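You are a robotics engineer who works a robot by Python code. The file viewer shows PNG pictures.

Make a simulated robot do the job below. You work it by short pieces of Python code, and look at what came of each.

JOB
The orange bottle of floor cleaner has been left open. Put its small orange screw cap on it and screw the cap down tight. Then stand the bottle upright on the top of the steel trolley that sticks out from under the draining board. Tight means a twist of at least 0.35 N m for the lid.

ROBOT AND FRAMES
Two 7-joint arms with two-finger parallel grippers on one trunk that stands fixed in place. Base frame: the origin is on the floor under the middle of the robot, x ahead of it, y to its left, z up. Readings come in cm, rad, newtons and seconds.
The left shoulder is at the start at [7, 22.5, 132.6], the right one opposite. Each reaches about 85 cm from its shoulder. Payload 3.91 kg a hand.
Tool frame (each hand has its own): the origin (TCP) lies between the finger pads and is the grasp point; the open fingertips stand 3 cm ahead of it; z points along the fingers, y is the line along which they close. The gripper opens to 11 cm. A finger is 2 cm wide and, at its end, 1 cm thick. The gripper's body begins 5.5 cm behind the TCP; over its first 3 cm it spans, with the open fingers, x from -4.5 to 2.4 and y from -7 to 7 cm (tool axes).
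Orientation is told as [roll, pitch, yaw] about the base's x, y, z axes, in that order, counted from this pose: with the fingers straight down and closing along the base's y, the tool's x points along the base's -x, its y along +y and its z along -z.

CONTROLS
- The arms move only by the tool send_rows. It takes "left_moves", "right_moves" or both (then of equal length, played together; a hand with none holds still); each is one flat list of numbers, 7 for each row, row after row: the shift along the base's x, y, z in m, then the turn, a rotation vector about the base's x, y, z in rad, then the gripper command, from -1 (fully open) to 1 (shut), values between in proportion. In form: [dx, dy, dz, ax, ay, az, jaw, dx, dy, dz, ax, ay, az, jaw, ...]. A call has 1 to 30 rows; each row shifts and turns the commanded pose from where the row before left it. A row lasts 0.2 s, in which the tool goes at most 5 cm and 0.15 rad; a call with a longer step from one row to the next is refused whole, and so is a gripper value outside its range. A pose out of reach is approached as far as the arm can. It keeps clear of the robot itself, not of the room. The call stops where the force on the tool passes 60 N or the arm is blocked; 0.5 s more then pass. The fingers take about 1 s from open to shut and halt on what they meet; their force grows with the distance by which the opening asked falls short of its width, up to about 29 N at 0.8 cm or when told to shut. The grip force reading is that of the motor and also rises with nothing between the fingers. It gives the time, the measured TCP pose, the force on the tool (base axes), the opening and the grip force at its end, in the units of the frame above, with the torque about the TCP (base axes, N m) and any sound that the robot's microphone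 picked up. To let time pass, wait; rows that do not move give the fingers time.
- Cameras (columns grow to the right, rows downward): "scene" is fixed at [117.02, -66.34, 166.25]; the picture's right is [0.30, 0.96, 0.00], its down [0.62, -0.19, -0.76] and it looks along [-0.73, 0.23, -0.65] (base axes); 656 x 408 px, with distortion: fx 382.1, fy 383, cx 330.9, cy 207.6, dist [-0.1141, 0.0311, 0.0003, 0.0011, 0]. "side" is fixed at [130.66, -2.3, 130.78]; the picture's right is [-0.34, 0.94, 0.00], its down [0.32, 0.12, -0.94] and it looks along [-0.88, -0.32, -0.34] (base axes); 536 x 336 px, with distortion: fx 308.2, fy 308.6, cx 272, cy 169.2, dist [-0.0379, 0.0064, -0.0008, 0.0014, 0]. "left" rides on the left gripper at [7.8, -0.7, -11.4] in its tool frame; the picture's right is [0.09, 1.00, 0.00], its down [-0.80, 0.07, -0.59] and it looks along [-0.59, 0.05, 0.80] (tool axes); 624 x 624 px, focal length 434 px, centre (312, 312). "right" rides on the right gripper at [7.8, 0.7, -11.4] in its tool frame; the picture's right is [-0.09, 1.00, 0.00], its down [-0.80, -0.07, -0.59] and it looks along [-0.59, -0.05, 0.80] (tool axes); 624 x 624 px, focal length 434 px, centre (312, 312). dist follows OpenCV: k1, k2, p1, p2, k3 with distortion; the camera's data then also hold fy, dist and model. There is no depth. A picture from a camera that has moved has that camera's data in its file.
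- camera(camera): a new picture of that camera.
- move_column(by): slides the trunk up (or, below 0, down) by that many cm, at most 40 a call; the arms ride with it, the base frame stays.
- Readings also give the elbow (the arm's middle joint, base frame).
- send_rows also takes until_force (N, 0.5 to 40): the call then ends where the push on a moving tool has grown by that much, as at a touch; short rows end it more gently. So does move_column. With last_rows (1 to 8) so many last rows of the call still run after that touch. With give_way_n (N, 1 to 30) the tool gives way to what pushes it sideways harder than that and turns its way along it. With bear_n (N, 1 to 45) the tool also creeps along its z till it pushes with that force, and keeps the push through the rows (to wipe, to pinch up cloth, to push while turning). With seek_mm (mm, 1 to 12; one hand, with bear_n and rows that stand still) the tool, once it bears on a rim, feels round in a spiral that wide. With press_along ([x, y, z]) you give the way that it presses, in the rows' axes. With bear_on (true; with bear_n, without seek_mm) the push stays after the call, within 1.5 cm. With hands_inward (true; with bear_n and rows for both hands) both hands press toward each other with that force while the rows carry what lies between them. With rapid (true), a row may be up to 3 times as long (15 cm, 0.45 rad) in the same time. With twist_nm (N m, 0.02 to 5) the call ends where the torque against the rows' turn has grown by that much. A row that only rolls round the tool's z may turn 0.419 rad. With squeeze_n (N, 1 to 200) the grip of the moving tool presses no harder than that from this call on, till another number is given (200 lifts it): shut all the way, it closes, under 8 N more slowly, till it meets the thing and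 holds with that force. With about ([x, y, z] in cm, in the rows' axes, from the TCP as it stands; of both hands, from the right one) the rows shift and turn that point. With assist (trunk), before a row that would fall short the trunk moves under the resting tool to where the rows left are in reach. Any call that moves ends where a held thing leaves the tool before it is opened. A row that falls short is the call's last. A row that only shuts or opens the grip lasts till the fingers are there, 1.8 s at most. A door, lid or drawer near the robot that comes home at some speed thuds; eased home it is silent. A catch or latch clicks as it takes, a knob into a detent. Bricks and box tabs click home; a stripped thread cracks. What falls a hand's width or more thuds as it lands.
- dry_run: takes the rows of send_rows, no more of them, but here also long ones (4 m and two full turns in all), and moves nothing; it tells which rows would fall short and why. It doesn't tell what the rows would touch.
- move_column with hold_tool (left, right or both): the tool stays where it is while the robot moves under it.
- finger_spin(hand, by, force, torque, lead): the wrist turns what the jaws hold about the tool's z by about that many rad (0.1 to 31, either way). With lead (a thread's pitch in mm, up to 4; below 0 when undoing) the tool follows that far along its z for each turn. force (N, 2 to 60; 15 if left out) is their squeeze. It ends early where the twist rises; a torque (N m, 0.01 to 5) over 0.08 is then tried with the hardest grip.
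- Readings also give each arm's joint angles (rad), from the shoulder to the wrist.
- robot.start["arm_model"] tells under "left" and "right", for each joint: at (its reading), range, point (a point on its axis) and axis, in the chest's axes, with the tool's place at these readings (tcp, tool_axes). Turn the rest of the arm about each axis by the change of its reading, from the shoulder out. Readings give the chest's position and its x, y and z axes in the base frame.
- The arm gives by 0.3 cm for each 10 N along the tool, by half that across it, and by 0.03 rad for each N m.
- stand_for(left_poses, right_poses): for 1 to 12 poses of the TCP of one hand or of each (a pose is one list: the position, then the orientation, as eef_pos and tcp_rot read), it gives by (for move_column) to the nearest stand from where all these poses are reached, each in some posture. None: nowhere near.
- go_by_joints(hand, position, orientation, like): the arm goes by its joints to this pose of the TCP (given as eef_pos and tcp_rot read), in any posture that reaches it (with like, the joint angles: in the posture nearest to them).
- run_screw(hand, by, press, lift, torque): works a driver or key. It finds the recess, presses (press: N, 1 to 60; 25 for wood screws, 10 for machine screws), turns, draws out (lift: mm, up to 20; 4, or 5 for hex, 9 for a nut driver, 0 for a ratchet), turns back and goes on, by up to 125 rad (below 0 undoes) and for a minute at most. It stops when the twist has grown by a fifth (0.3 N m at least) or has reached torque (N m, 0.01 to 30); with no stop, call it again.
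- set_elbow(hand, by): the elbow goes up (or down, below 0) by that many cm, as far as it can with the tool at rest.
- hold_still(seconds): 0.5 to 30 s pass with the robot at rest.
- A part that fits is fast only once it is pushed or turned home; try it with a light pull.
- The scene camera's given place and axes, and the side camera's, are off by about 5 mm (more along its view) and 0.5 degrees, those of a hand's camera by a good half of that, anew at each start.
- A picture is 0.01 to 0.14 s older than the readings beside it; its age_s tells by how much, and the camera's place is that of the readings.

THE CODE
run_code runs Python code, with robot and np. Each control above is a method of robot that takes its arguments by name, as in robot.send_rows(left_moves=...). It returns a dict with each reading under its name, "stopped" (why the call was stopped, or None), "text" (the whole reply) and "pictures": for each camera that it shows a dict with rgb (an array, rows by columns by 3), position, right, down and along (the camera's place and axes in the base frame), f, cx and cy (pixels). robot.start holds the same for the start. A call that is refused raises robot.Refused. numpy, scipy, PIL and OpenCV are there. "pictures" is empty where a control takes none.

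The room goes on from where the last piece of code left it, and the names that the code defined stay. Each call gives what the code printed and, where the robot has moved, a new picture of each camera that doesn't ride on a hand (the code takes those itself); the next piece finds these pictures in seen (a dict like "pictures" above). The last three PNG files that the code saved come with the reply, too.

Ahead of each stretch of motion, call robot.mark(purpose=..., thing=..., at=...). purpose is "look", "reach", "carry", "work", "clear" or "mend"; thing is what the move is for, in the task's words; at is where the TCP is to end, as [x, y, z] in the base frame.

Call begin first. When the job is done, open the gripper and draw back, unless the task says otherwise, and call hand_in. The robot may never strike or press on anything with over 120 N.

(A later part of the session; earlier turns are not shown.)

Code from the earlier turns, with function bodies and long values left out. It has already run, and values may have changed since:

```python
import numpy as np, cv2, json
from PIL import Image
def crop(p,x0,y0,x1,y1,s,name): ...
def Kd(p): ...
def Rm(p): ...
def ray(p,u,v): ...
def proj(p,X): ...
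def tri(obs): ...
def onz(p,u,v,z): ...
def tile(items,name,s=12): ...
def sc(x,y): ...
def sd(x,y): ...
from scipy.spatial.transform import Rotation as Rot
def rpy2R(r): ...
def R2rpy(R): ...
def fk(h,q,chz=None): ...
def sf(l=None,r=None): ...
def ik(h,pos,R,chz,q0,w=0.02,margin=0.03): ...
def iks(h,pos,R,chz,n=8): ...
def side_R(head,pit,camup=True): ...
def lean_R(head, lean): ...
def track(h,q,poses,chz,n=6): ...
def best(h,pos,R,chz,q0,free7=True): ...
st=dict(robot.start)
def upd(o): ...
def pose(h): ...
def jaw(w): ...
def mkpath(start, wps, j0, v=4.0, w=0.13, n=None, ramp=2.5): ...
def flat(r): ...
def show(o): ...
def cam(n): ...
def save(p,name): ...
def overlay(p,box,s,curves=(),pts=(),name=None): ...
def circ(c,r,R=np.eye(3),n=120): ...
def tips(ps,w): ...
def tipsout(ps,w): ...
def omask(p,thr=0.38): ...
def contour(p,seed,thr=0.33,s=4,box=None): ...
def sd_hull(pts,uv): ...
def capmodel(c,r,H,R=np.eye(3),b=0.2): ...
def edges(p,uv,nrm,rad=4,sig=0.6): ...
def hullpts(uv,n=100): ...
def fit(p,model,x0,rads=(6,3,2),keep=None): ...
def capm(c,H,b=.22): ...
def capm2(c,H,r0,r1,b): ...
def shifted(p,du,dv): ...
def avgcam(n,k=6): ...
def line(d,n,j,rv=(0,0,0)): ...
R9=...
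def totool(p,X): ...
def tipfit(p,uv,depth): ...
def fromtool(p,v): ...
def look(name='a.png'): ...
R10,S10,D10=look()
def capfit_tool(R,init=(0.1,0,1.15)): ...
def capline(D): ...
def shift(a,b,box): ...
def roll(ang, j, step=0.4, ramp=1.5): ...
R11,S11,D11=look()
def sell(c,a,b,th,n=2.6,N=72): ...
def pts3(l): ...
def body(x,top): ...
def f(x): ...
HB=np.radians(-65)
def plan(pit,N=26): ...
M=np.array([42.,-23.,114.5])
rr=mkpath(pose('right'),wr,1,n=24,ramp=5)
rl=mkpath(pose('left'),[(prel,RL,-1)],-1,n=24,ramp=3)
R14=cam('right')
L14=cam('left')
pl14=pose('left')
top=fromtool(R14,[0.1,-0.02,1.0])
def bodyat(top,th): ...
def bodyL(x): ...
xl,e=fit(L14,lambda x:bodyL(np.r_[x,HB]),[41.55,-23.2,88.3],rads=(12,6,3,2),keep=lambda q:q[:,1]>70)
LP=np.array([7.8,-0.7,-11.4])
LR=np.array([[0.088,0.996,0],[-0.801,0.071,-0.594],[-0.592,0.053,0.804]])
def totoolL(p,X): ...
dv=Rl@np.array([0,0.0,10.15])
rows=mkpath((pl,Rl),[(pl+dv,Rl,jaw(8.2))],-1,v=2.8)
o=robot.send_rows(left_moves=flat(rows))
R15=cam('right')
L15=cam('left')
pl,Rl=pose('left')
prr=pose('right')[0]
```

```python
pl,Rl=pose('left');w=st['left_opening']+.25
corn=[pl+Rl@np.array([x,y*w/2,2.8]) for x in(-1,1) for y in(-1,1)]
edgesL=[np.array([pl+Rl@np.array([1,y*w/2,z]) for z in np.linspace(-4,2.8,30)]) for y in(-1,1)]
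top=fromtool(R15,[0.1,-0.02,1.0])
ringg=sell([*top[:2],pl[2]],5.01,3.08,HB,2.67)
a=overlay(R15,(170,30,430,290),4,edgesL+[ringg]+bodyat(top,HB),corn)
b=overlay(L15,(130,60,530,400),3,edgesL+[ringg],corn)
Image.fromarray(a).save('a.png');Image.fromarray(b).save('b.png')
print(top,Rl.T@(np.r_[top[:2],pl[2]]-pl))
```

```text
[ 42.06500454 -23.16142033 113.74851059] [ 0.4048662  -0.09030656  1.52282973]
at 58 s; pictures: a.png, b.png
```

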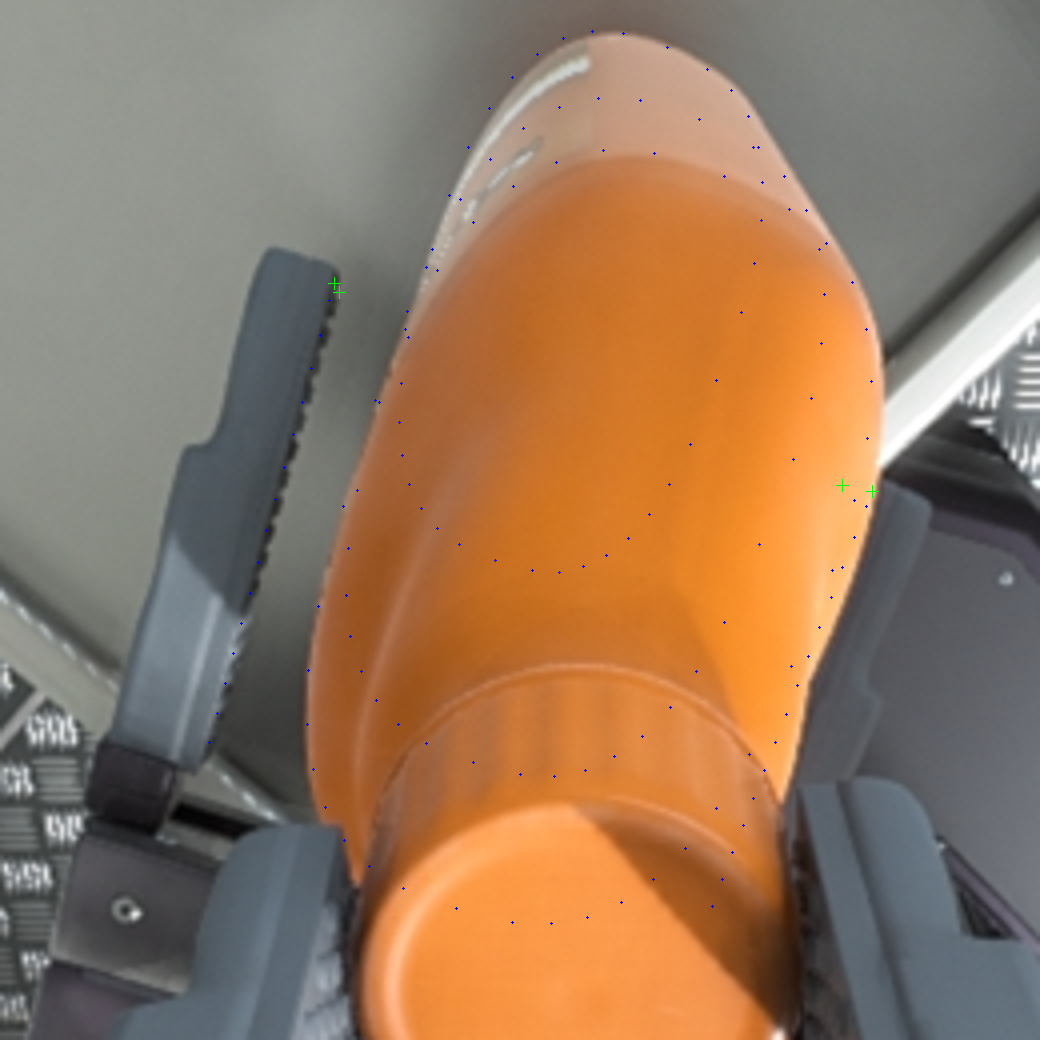

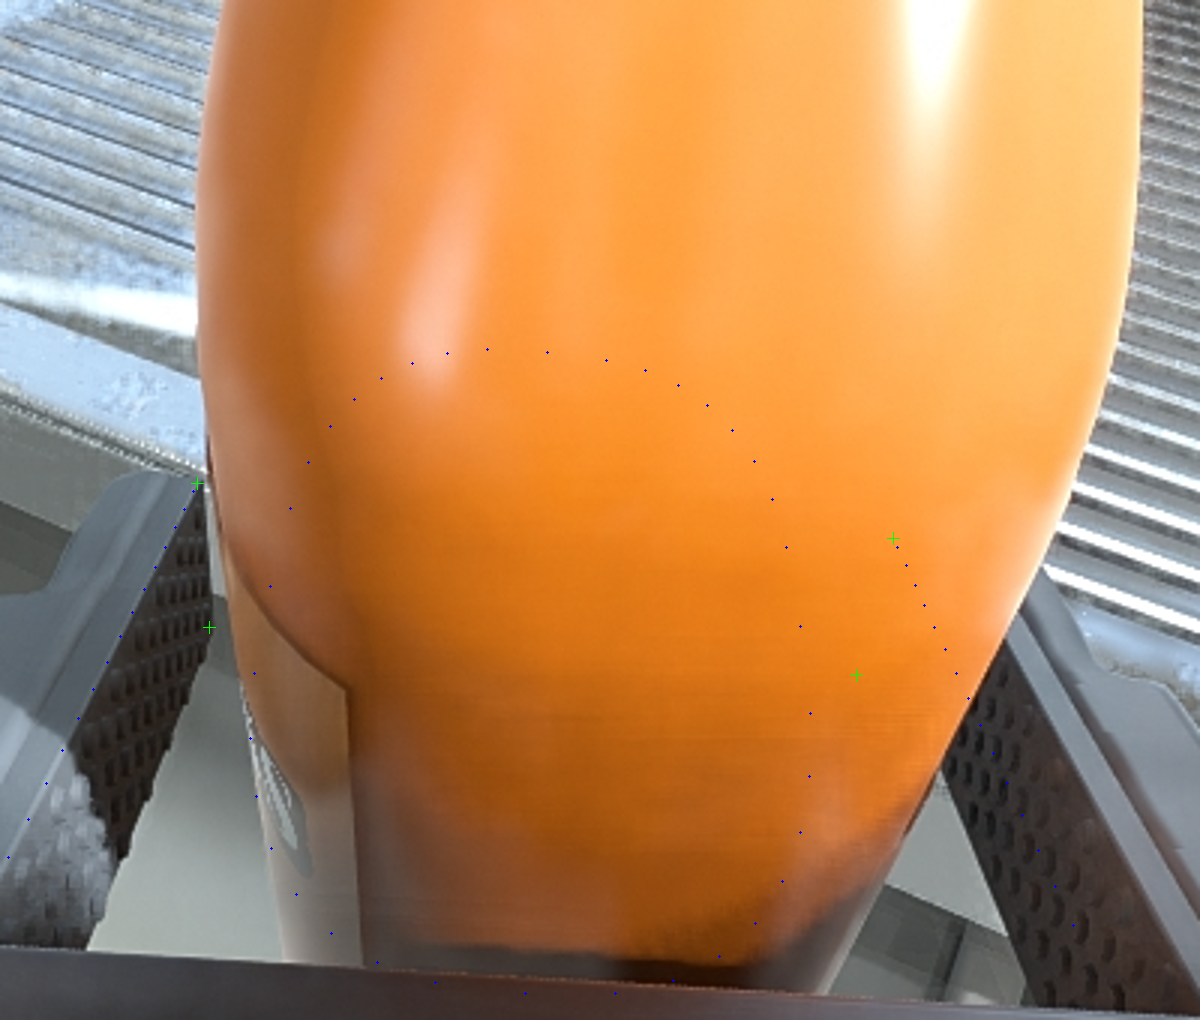

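```python
o=robot.send_rows(left_moves=[0,0,0,0,0,0,1.0]);show(o)
R16=cam('right');L16=cam('left')
Image.fromarray(np.hstack([L16['rgb'],R16['rgb']]).astype(np.uint8)).save('a.png')
```

```text
t 58.6 stopped: None
left [41.28, -21.75, 98.88] [0.011, 1.308, 2.015] F [-1.3, 0.6, -0.5] T [-0.05, -0.06, -0.01] open 6.11 gf 29.1 q [1.459, 0.288, -1.955, 1.946, 0.195, -0.534, -1.71]
right [41.96, -22.89, 114.69] [-0.001, 0.0, 2.443] F [0.4, -0.3, -9.4] T [0.0, 0.0, 0.01] open 3.89 gf 29.6 q [-0.269, 2.534, 0.644, 1.984, -1.229, 0.88, 0.166]
left joints allow a turn about the tool's z of: [2.094, -5.061]
chest position: [0.44, -0.26, 119.23]
at 59 s; pictures: scene, side, a.png
```

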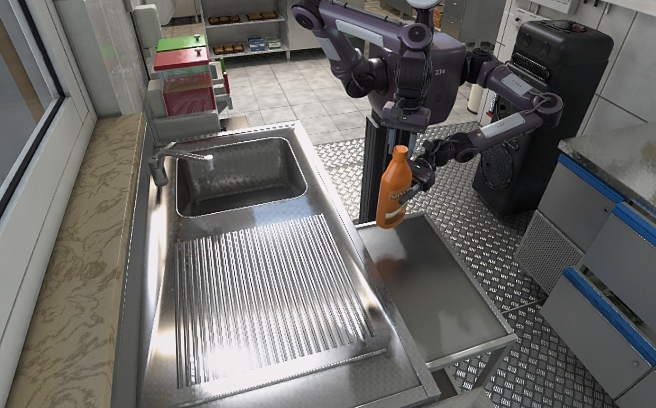

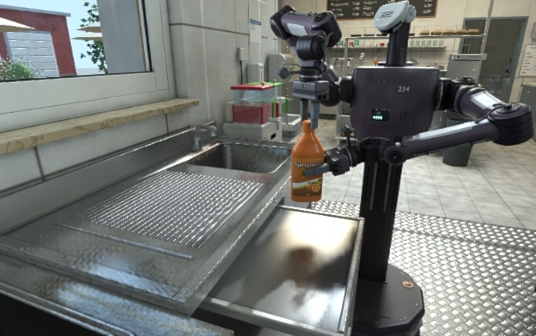

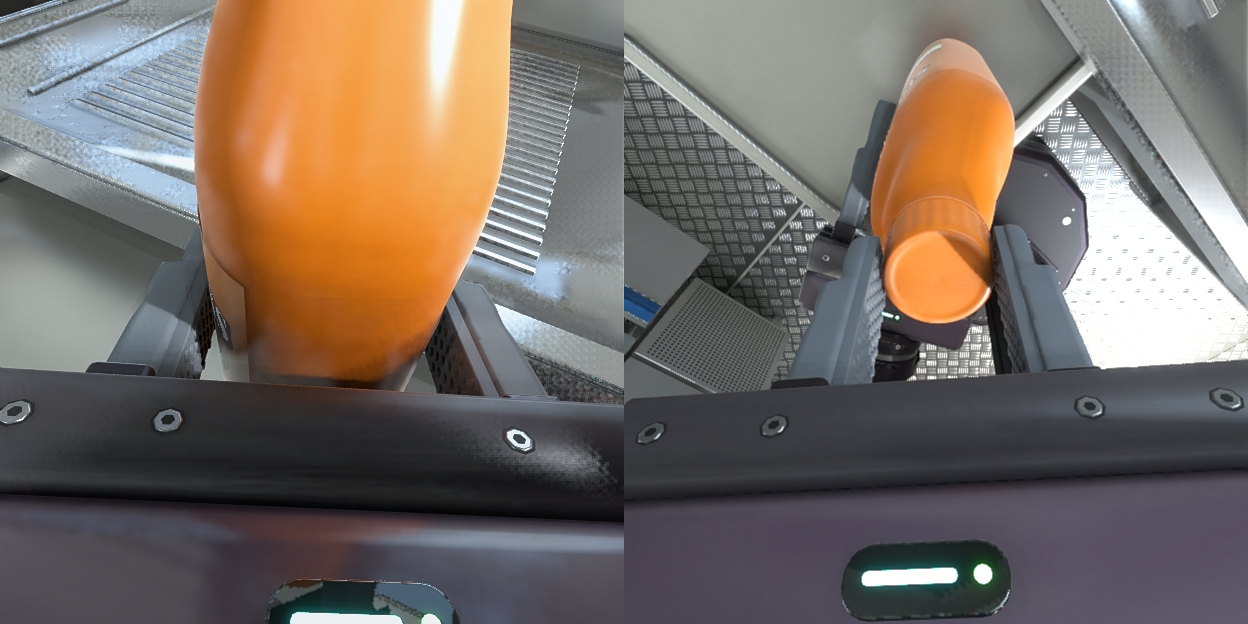

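```python
robot.mark(purpose='work',thing='small orange screw cap: screw it down tight',at=[float(x) for x in pose('right')[0]])
rows=np.tile([0,0,-0.003*0.06/(2*np.pi),0,0,-0.06,1.],(30,1))
y0=st['right_tcp_rot'][2]
o=robot.send_rows(right_moves=flat(rows),twist_nm=0.48);show(o)
print('turned',y0-st['right_tcp_rot'][2])
R17=cam('right');L17=cam('left')
Image.fromarray(np.hstack([L17['rgb'],R17['rgb']]).astype(np.uint8)).save('a.png')
```

```text
t 60.1 stopped: stopped in row 4 (right hand): the torque grew by the amount asked; the commanded pose is now the measured one
left [41.26, -21.75, 99.18] [0.03, 1.303, 2.025] F [0.5, -0.1, 0.1] T [-0.02, 0.01, 0.08] open 6.11 gf 28.8 q [1.464, 0.291, -1.95, 1.946, 0.18, -0.522, -1.698]
right [41.99, -22.84, 114.76] [0.005, -0.002, 2.29] F [-0.5, -1.2, -9.5] T [0.0, -0.06, -0.04] open 3.89 gf 28.9 q [-0.281, 2.534, 0.66, 1.976, -1.248, 0.878, 0.314]
right joints allow a turn about the tool's z of: [2.618, -3.316]
chest position: [0.44, -0.26, 119.23]
stopped in row 4 (right hand): the torque grew by the amount asked; the commanded pose is now the measured one
turned 0.15300000000000002
at 60 s; pictures: scene, side, a.png
```

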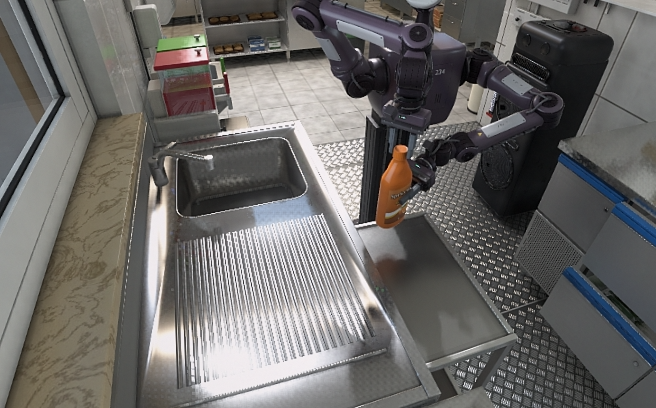

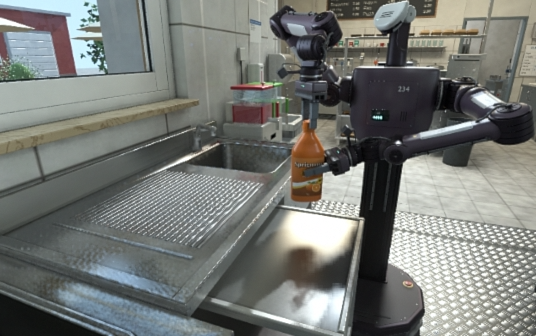

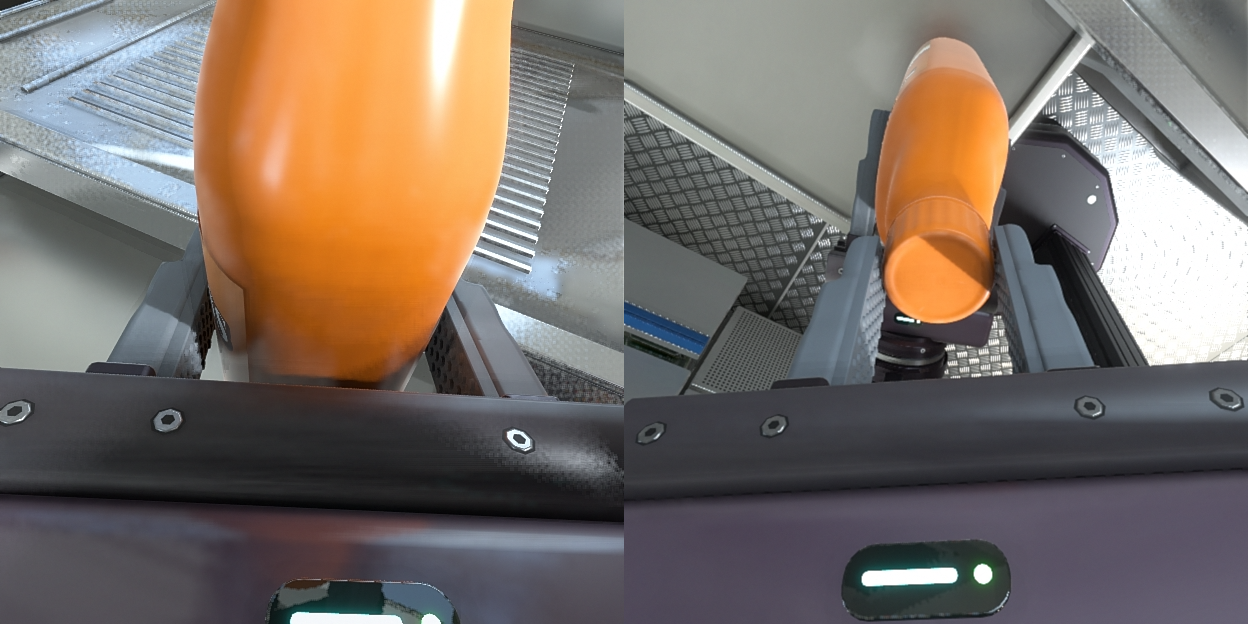

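```python
def capT(x,H=2.42):
    R=Rot.from_rotvec([x[3],x[4],0]).as_matrix();c=x[:3];z=R[:,2]
    return np.r_[circ(c,1.92-.15,R),circ(c-z*.045,1.92-.045,R),circ(c-z*.15,1.92,R),circ(c-z*(H-.12),1.97,R),circ(c-z*H,1.9,R)]
ims=[]
for nm,R in (('R9',R9),('R10',R10),('R11',R11),('R14',R14),('R17',R17)):
    init=[0.18,-0.31,1.06] if nm=='R9' else [0.05,-0.02,1.0]
    grip=nm in('R14','R17')
    x,e=fit(R,lambda x:capT(np.r_[x[:3],x[3:]/5]),np.r_[fromtool(R,init),0,0],rads=(3,2,1.5),keep=(lambda q:(q[:,1]<228)|(q[:,1]>292)) if grip else None)
    print(nm,x[:3].round(2),totool(R,x[:3]).round(2),'tilt deg',np.degrees(x[3:]/5).round(1),e)
    ims.append(overlay(R,(240,180,390,335),3,[capT(np.r_[x[:3],x[3:]/5])]))
Image.fromarray(np.vstack([np.hstack(ims[:3]),np.hstack(ims[3:]+[ims[0]*0])])).save('a.png')
S17,D17=avgcam('scene'),avgcam('side')
Image.fromarray(np.hstack([overlay(S17,(375,125,425,185),12),overlay(D17,(282,100,332,160),12)])).save('b.png')
```

```text
R9 [ 32.13 -74.29 112.95] [ 0.29 -0.3   0.95] tilt deg [ 0.7 -0.6] 0.22
R10 [ 32.   -74.28 112.71] [ 0.17 -0.03  0.87] tilt deg [-0.7 -0.9] 0.28
R11 [ 32.4  -74.51 112.53] [0.21 0.01 0.97] tilt deg [-1.   3.5] 0.22
R14 [ 42.29 -23.42 114.06] [0.44 0.02 0.68] tilt deg [4.3 6.2] 0.29
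R17 [ 42.19 -23.4  114.1 ] [0.38 0.05 0.72] tilt deg [5. 3.] 0.13
at 60 s; pictures: a.png, b.png
```

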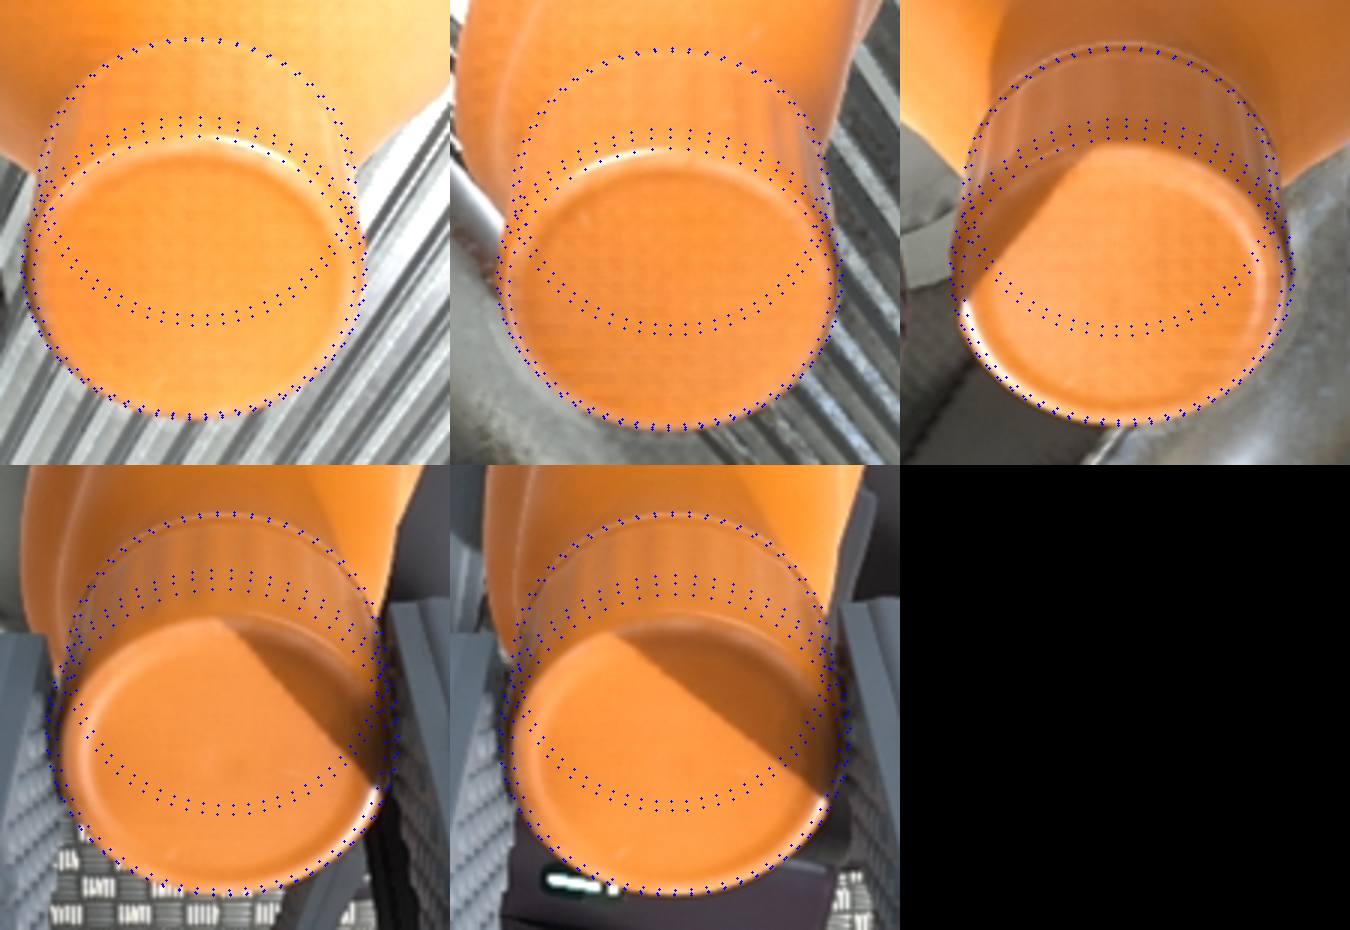

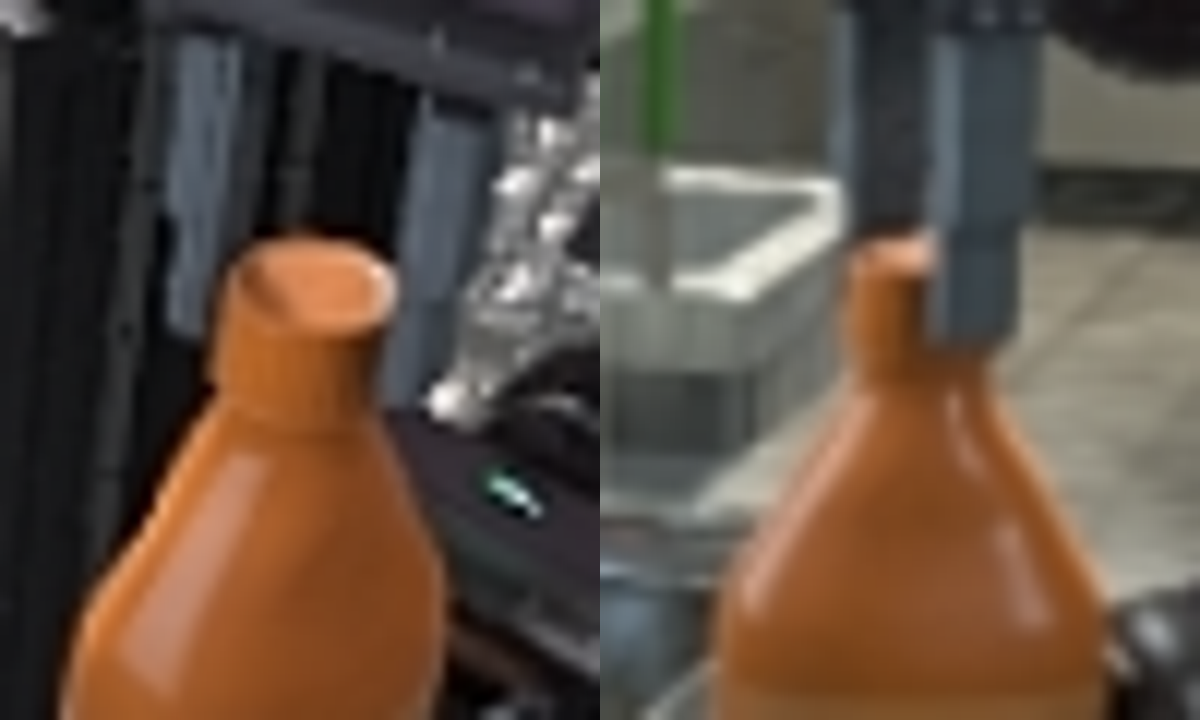

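```python
y0=st['right_tcp_rot'][2]
rows=np.r_[np.tile([0,0,0,0,0,-0.0135,1.],(3,1)),np.tile([0,0,0,0,0,0,1.],(3,1))]
o=robot.send_rows(right_moves=flat(rows),twist_nm=0.62);show(o)
print('turned',y0-st['right_tcp_rot'][2])
```

```text
t 62.3 stopped: None
left [41.24, -21.78, 99.19] [0.044, 1.305, 2.022] F [-0.3, 1.4, 1.1] T [-0.08, 0.08, -0.46] open 6.11 gf 28.8 q [1.466, 0.295, -1.95, 1.943, 0.178, -0.499, -1.696]
right [41.98, -22.84, 114.78] [0.007, -0.002, 2.269] F [0.1, -0.3, -9.8] T [-0.03, -0.06, 0.44] open 3.89 gf 29.3 q [-0.283, 2.536, 0.66, 1.974, -1.253, 0.88, 0.332]
right joints allow a turn about the tool's z of: [2.618, -3.316]
chest position: [0.44, -0.27, 119.23]
turned 0.020999999999999908
at 62 s; pictures: scene, side
```

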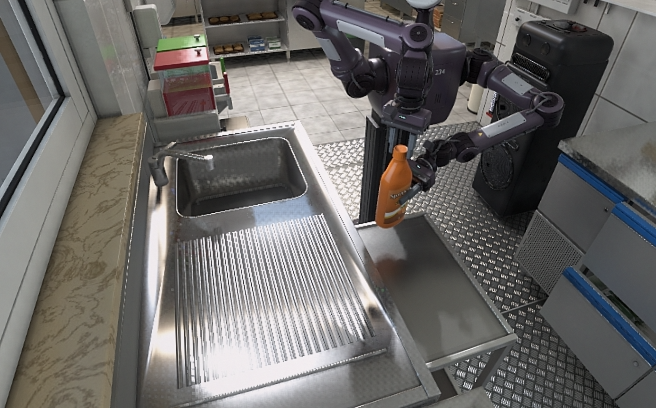

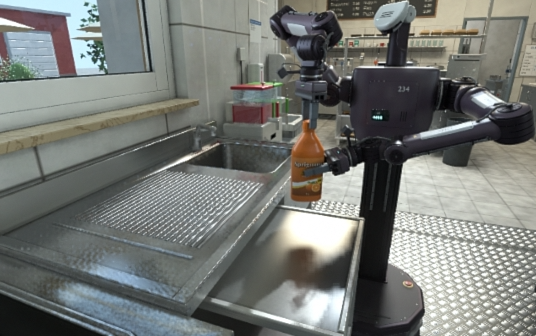

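```python
robot.mark(purpose='clear',thing='small orange screw cap',at=[float(x) for x in pose('right')[0]])
o=robot.send_rows(right_moves=[0,0,0,0,0,0,jaw(7.5)]);show(o)
L18=cam('left');R18=cam('right')
pl,Rl=pose('left')
tgt=pl+[6.5,3.2,-7.5]
rows=mkpath((pl,Rl),[(pl+[0.3,0.15,-2.8],Rl,1),(pl+[5,2.5,-5.8],Rl,1),(tgt,Rl,1)],1,v=1.9,ramp=2.5)
d=robot.dry_run(left_moves=flat(np.r_[rows,line([0,0,-3.5],2,1)]))['text'];print(len(rows),d)
Image.fromarray(np.hstack([L18['rgb'],R18['rgb']]).astype(np.uint8)).save('a.png')
if 'every row is in reach' in d and st['left_ft_force'][2]<-7 and st['left_opening']>5.9:
    robot.mark(purpose='carry',thing='orange bottle of floor cleaner, onto the steel trolley',at=[float(x) for x in tgt-[0,0,1.8]])
    o=robot.send_rows(left_moves=flat(rows));show(o)
    L19=cam('left');R19=cam('right')
    Image.fromarray(np.hstack([L19['rgb'],R19['rgb']]).astype(np.uint8)).save('b.png')
```

```text
t 63.3 stopped: None
left [41.19, -21.71, 98.78] [0.03, 1.3, 2.023] F [0.9, 0.7, -3.2] T [0.11, 0.04, -0.02] open 6.11 gf 29.1 q [1.463, 0.288, -1.95, 1.943, 0.173, -0.52, -1.695]
right [41.96, -22.88, 114.8] [0.002, 0.0, 2.251] F [-0.3, 0.1, 0.0] T [-0.02, 0.01, 0.01] open 7.46 gf 0.0 q [-0.281, 2.531, 0.661, 1.977, -1.253, 0.876, 0.347]
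right joints allow a turn about the tool's z of: [2.618, -3.316]
chest position: [0.44, -0.27, 119.23]
9 every row is in reach
at 63 s; pictures: scene, side, a.png
```

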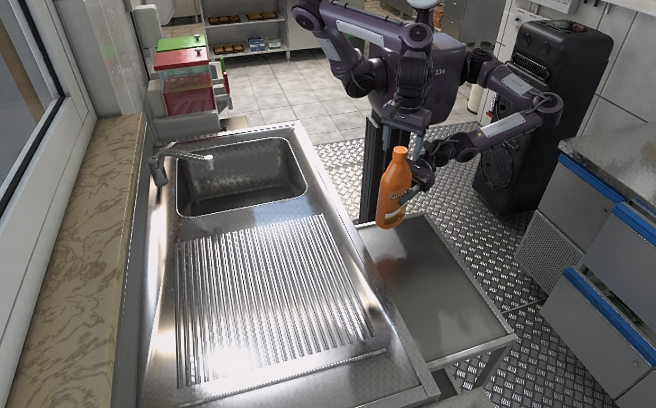

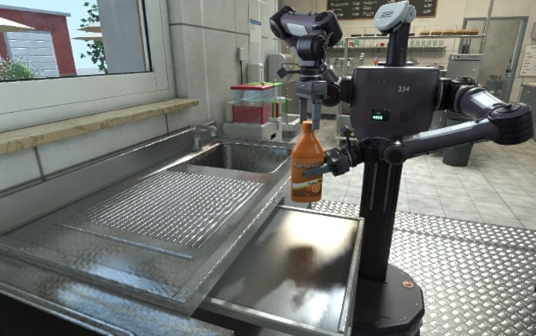

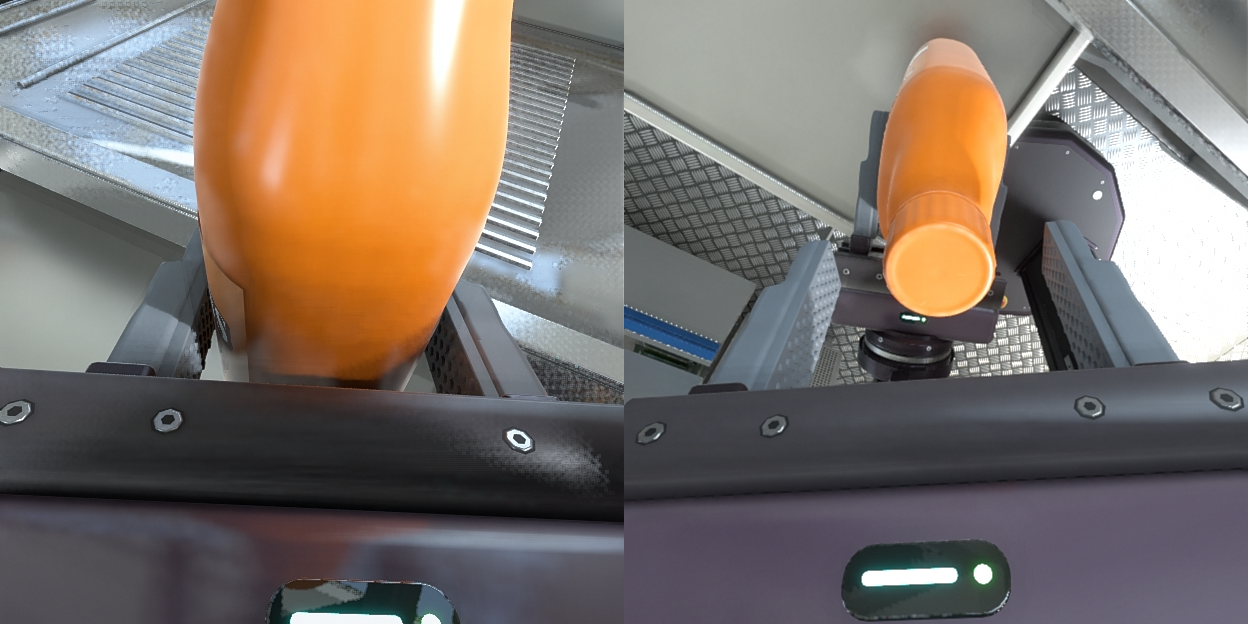

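```python
robot.mark(purpose='carry',thing='orange bottle of floor cleaner, onto the steel trolley',at=[float(x) for x in tgt-[0,0,1.8]])
o=robot.send_rows(left_moves=flat(rows));show(o)
L19=cam('left');R19=cam('right')
Image.fromarray(np.hstack([L19['rgb'],R19['rgb']]).astype(np.uint8)).save('b.png')
```

```text
t 65.4 stopped: None
left [47.76, -18.53, 91.47] [0.03, 1.301, 2.023] F [-0.5, -0.2, -2.7] T [0.13, 0.07, -0.04] open 6.11 gf 28.9 q [1.358, 0.319, -2.042, 1.698, 0.302, -0.265, -1.775]
right [41.96, -22.87, 114.75] [0.002, 0.0, 2.253] F [-1.1, -0.6, 0.3] T [-0.03, -0.02, 0.03] open 7.46 gf 0.0 q [-0.281, 2.529, 0.661, 1.979, -1.253, 0.874, 0.347]
left joints allow a turn about the tool's z of: [1.571, -5.934]
chest position: [0.48, -0.24, 119.23]
at 65 s; pictures: scene, side, b.png
```

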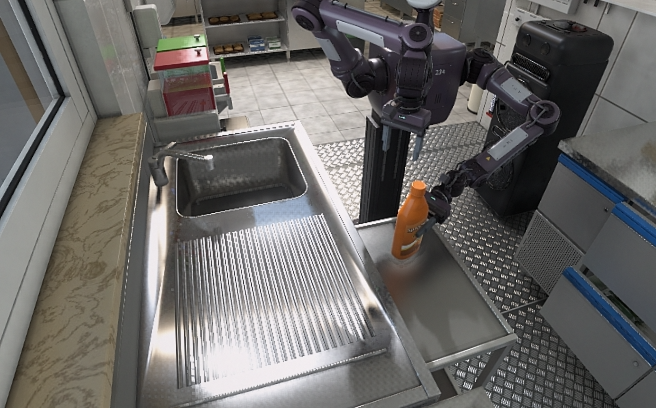

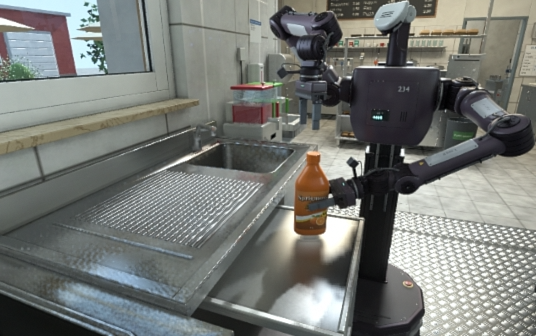

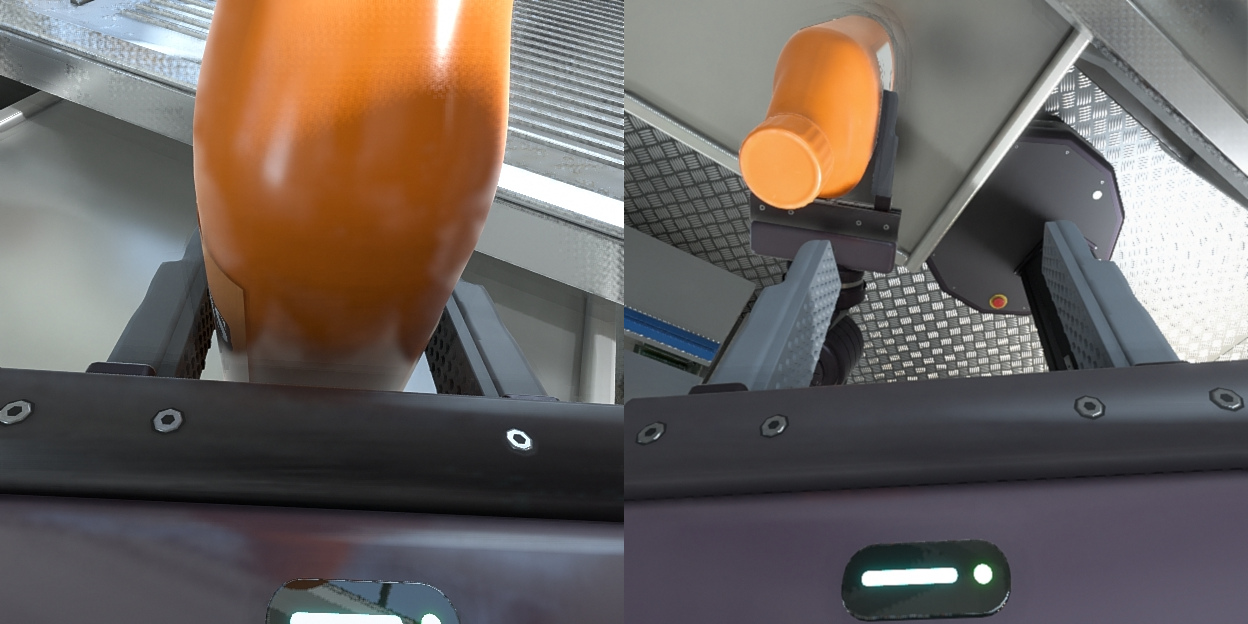

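```python
rows=np.tile([0,0,-0.002,0,0,0,1.],(16,1))
o=robot.send_rows(left_moves=flat(rows),until_force=4);show(o)
L20=cam('left');R20=cam('right');S20,D20=avgcam('scene'),avgcam('side')
Image.fromarray(np.hstack([L20['rgb'],R20['rgb']]).astype(np.uint8)).save('a.png')
Image.fromarray(np.hstack([overlay(S20,(370,170,460,280),6),overlay(D20,(270,145,360,255),6)])).save('b.png')
```

```text
t 68.2 stopped: stopped in row 12 (left hand): the force on the tool changed by as much as was asked; the commanded pose now lies on the row's line, as far along as the tool got
left [47.73, -18.5, 89.94] [0.024, 1.306, 2.014] F [-0.9, -0.8, -0.5] T [-0.02, -0.13, 0.01] open 6.11 gf 28.8 q [1.34, 0.3, -2.072, 1.663, 0.344, -0.25, -1.785]
right [41.83, -22.94, 114.73] [0.002, 0.0, 2.253] F [0.3, -0.4, 0.0] T [0.02, -0.03, -0.02] open 7.46 gf 0.0 q [-0.281, 2.532, 0.66, 1.974, -1.255, 0.878, 0.344]
left joints allow a turn about the tool's z of: [1.571, -5.934]
chest position: [0.35, -0.08, 118.98]
stopped in row 12 (left hand): the force on the tool changed by as much as was asked; the commanded pose now lies on the row's line, as far along as the tool got
at 68 s; pictures: scene, side, a.png, b.png
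```

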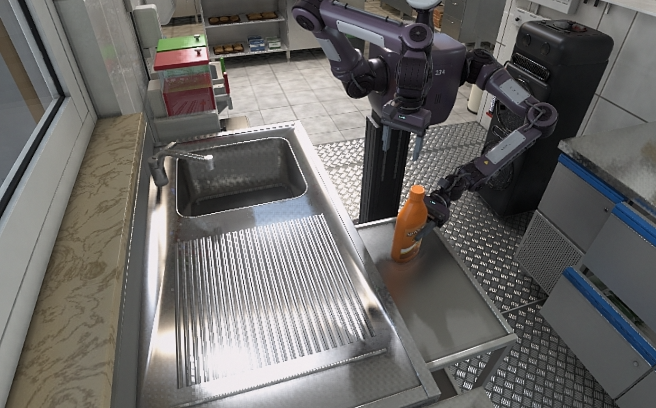

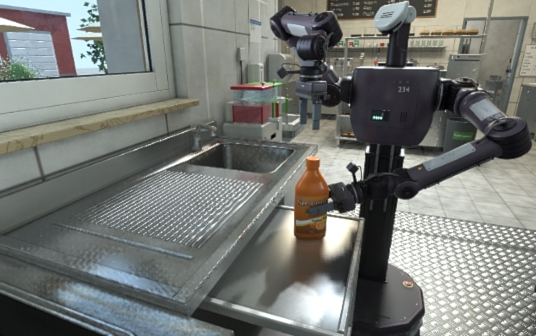

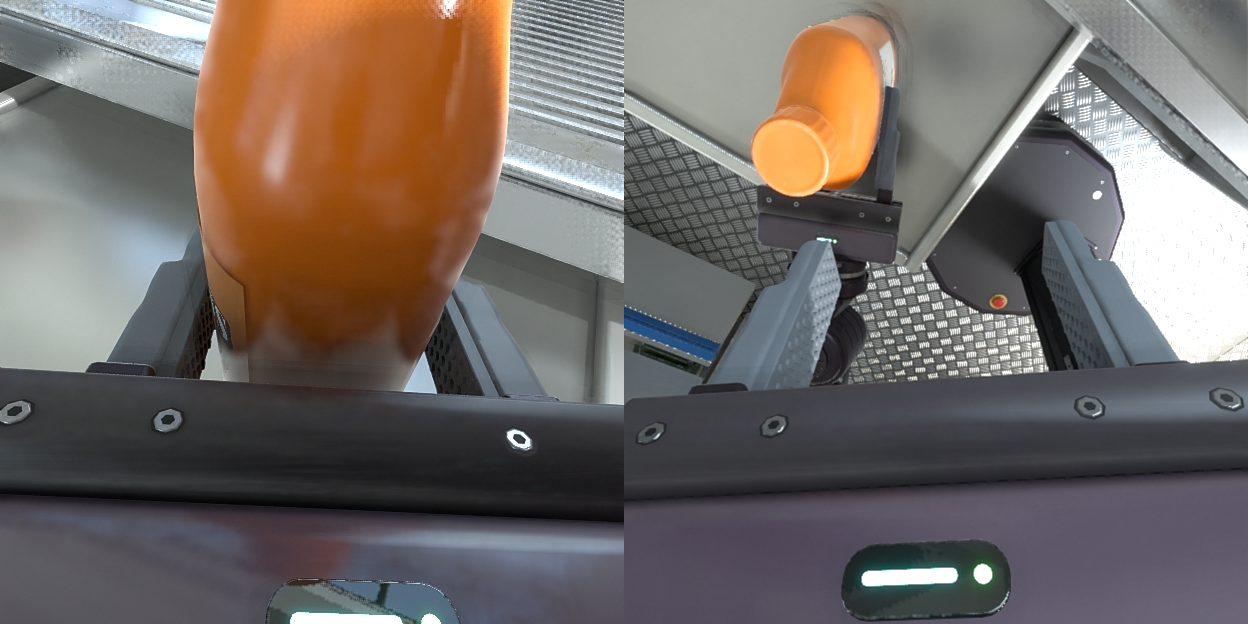

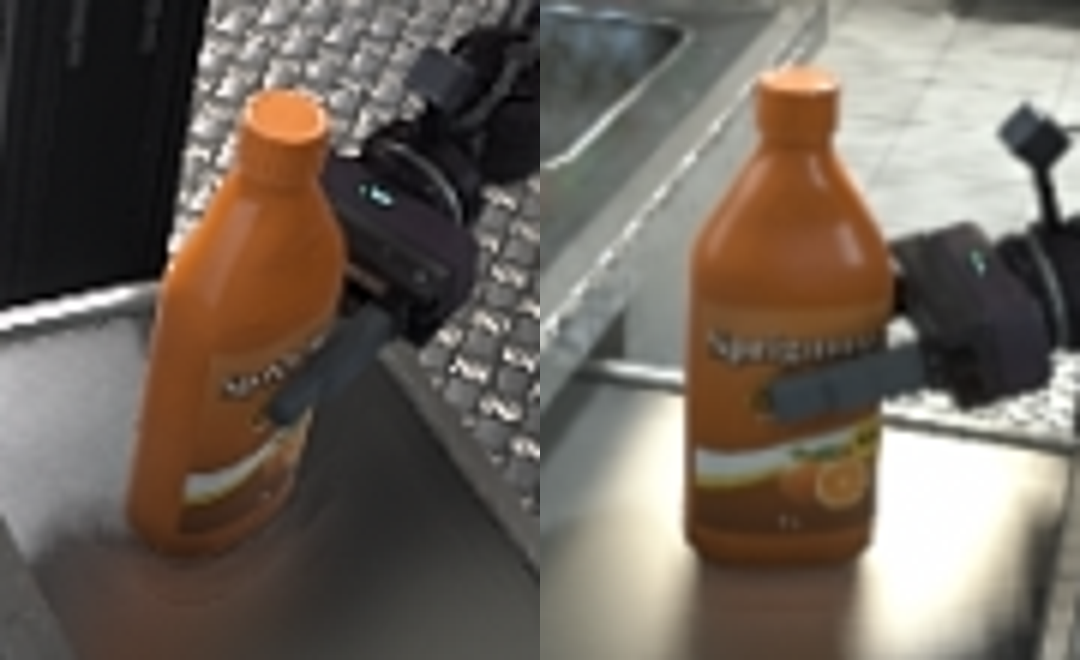

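```python
pl,Rl=pose('left');pr,Rr_=pose('right')
endl=pl-Rl[:,2]*14+[0,0,2.5];endr=pr+[-6,-6,4]
rl=mkpath((pl,Rl),[(pl-Rl[:,2]*8,Rl,-1),(endl,Rl,-1)],jaw(10),n=8)
rr=mkpath((pr,Rr_),[(endr,Rr_,-1)],jaw(7.5),n=len(rl))
d=robot.dry_run(left_moves=flat(rl),right_moves=flat(rr))['text'];print(d)
robot.mark(purpose='clear',thing='orange bottle of floor cleaner',at=[float(x) for x in endl])
o=robot.send_rows(left_moves=[0,0,0,0,0,0,jaw(10)]);show(o)
if 'every row is in reach' in d:
    o=robot.send_rows(left_moves=flat(rl),right_moves=flat(rr));show(o)
L21=cam('left');R21=cam('right');S21,D21=avgcam('scene'),avgcam('side')
c=np.array([48.3,-19.8,0]);ax=[np.array([c+[0,0,z] for z in np.linspace(79.2,104.7,40)])]
Image.fromarray(np.hstack([L21['rgb'],R21['rgb']]).astype(np.uint8)).save('a.png')
Image.fromarray(np.hstack([overlay(shifted(S21,-4.5,-1.3),(370,170,460,280),6,ax),overlay(D21,(270,145,360,255),6,ax)])).save('b.png')
```

```text
every row is in reach
t 69.2 stopped: None
left [47.78, -18.46, 89.95] [0.025, 1.306, 2.017] F [0.1, -0.4, -0.6] T [0.0, 0.02, -0.03] open 10.0 gf 0.1 q [1.34, 0.3, -2.072, 1.663, 0.342, -0.25, -1.784]
right [41.83, -22.93, 114.73] [0.002, 0.0, 2.253] F [0.1, 0.3, 0.2] T [-0.02, -0.02, 0.01] open 7.46 gf 0.1 q [-0.281, 2.532, 0.66, 1.974, -1.255, 0.878, 0.344]
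left joints allow a turn about the tool's z of: [1.571, -5.934]
chest position: [0.35, -0.08, 118.99]
t 71.3 stopped: None
left [42.28, -6.11, 96.06] [0.052, 1.306, 2.045] F [0.9, -0.1, 1.0] T [0.0, 0.05, -0.01] open 10.91 gf 0.1 q [1.532, 0.777, -2.19, 2.162, 0.346, -0.218, -1.885]
right [35.89, -28.98, 118.79] [0.002, -0.006, 2.254] F [-0.4, 0.1, -0.2] T [0.0, 0.02, 0.03] open 10.84 gf 0.2 q [0.058, 2.478, 0.433, 2.07, -1.377, 0.998, 0.106]
left joints allow a turn about the tool's z of: [1.222, -5.236]
right joints allow a turn about the tool's z of: [2.793, -3.142]
chest position: [0.44, -0.05, 119.15]
at 71 s; pictures: scene, side, a.png, b.png
```

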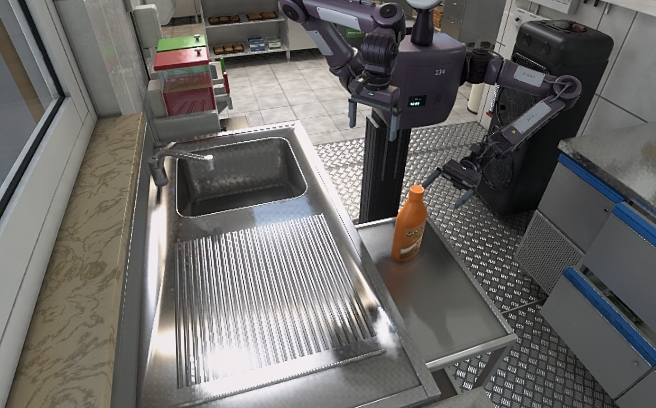

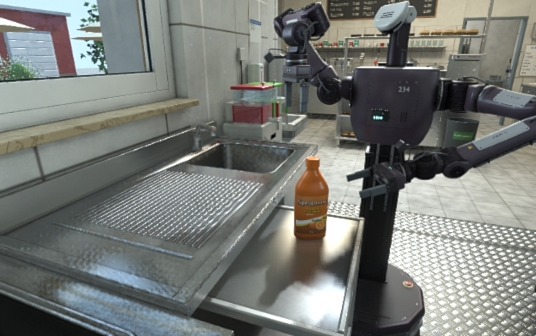

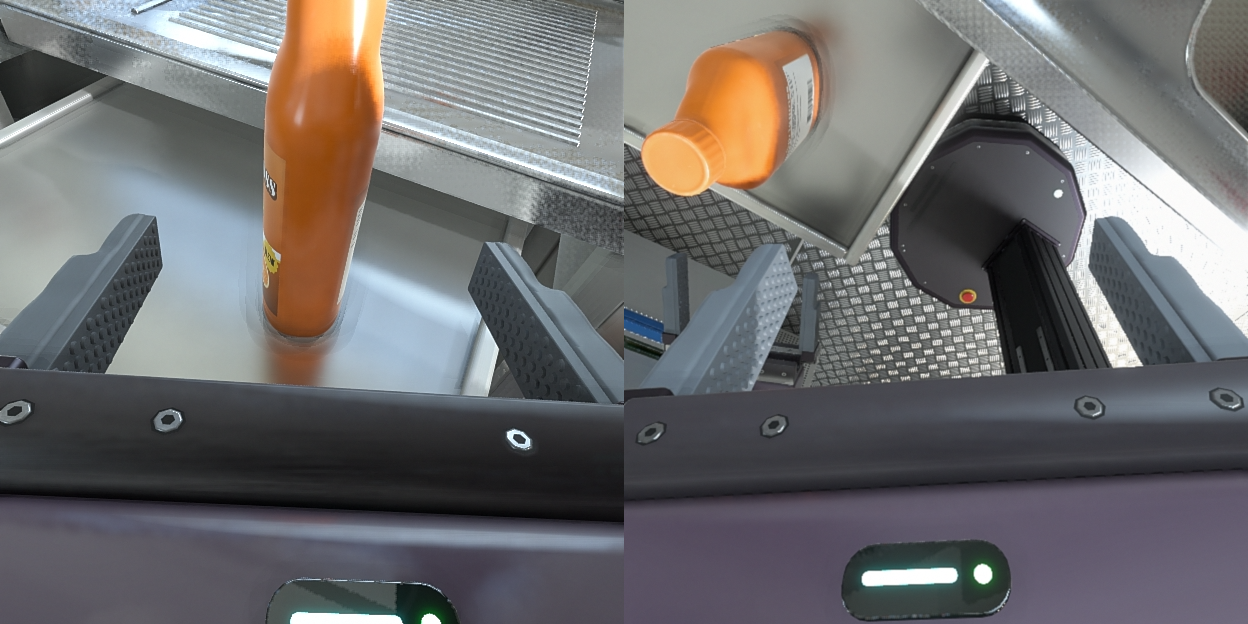

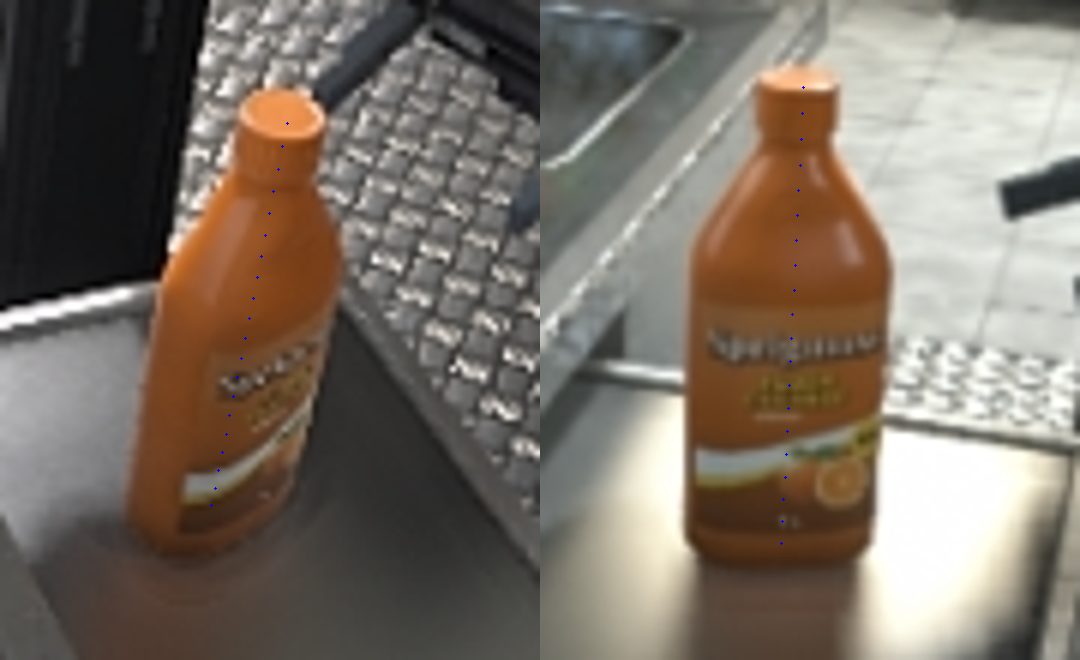

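Request:
hand_in()

```text
Handed in.
```

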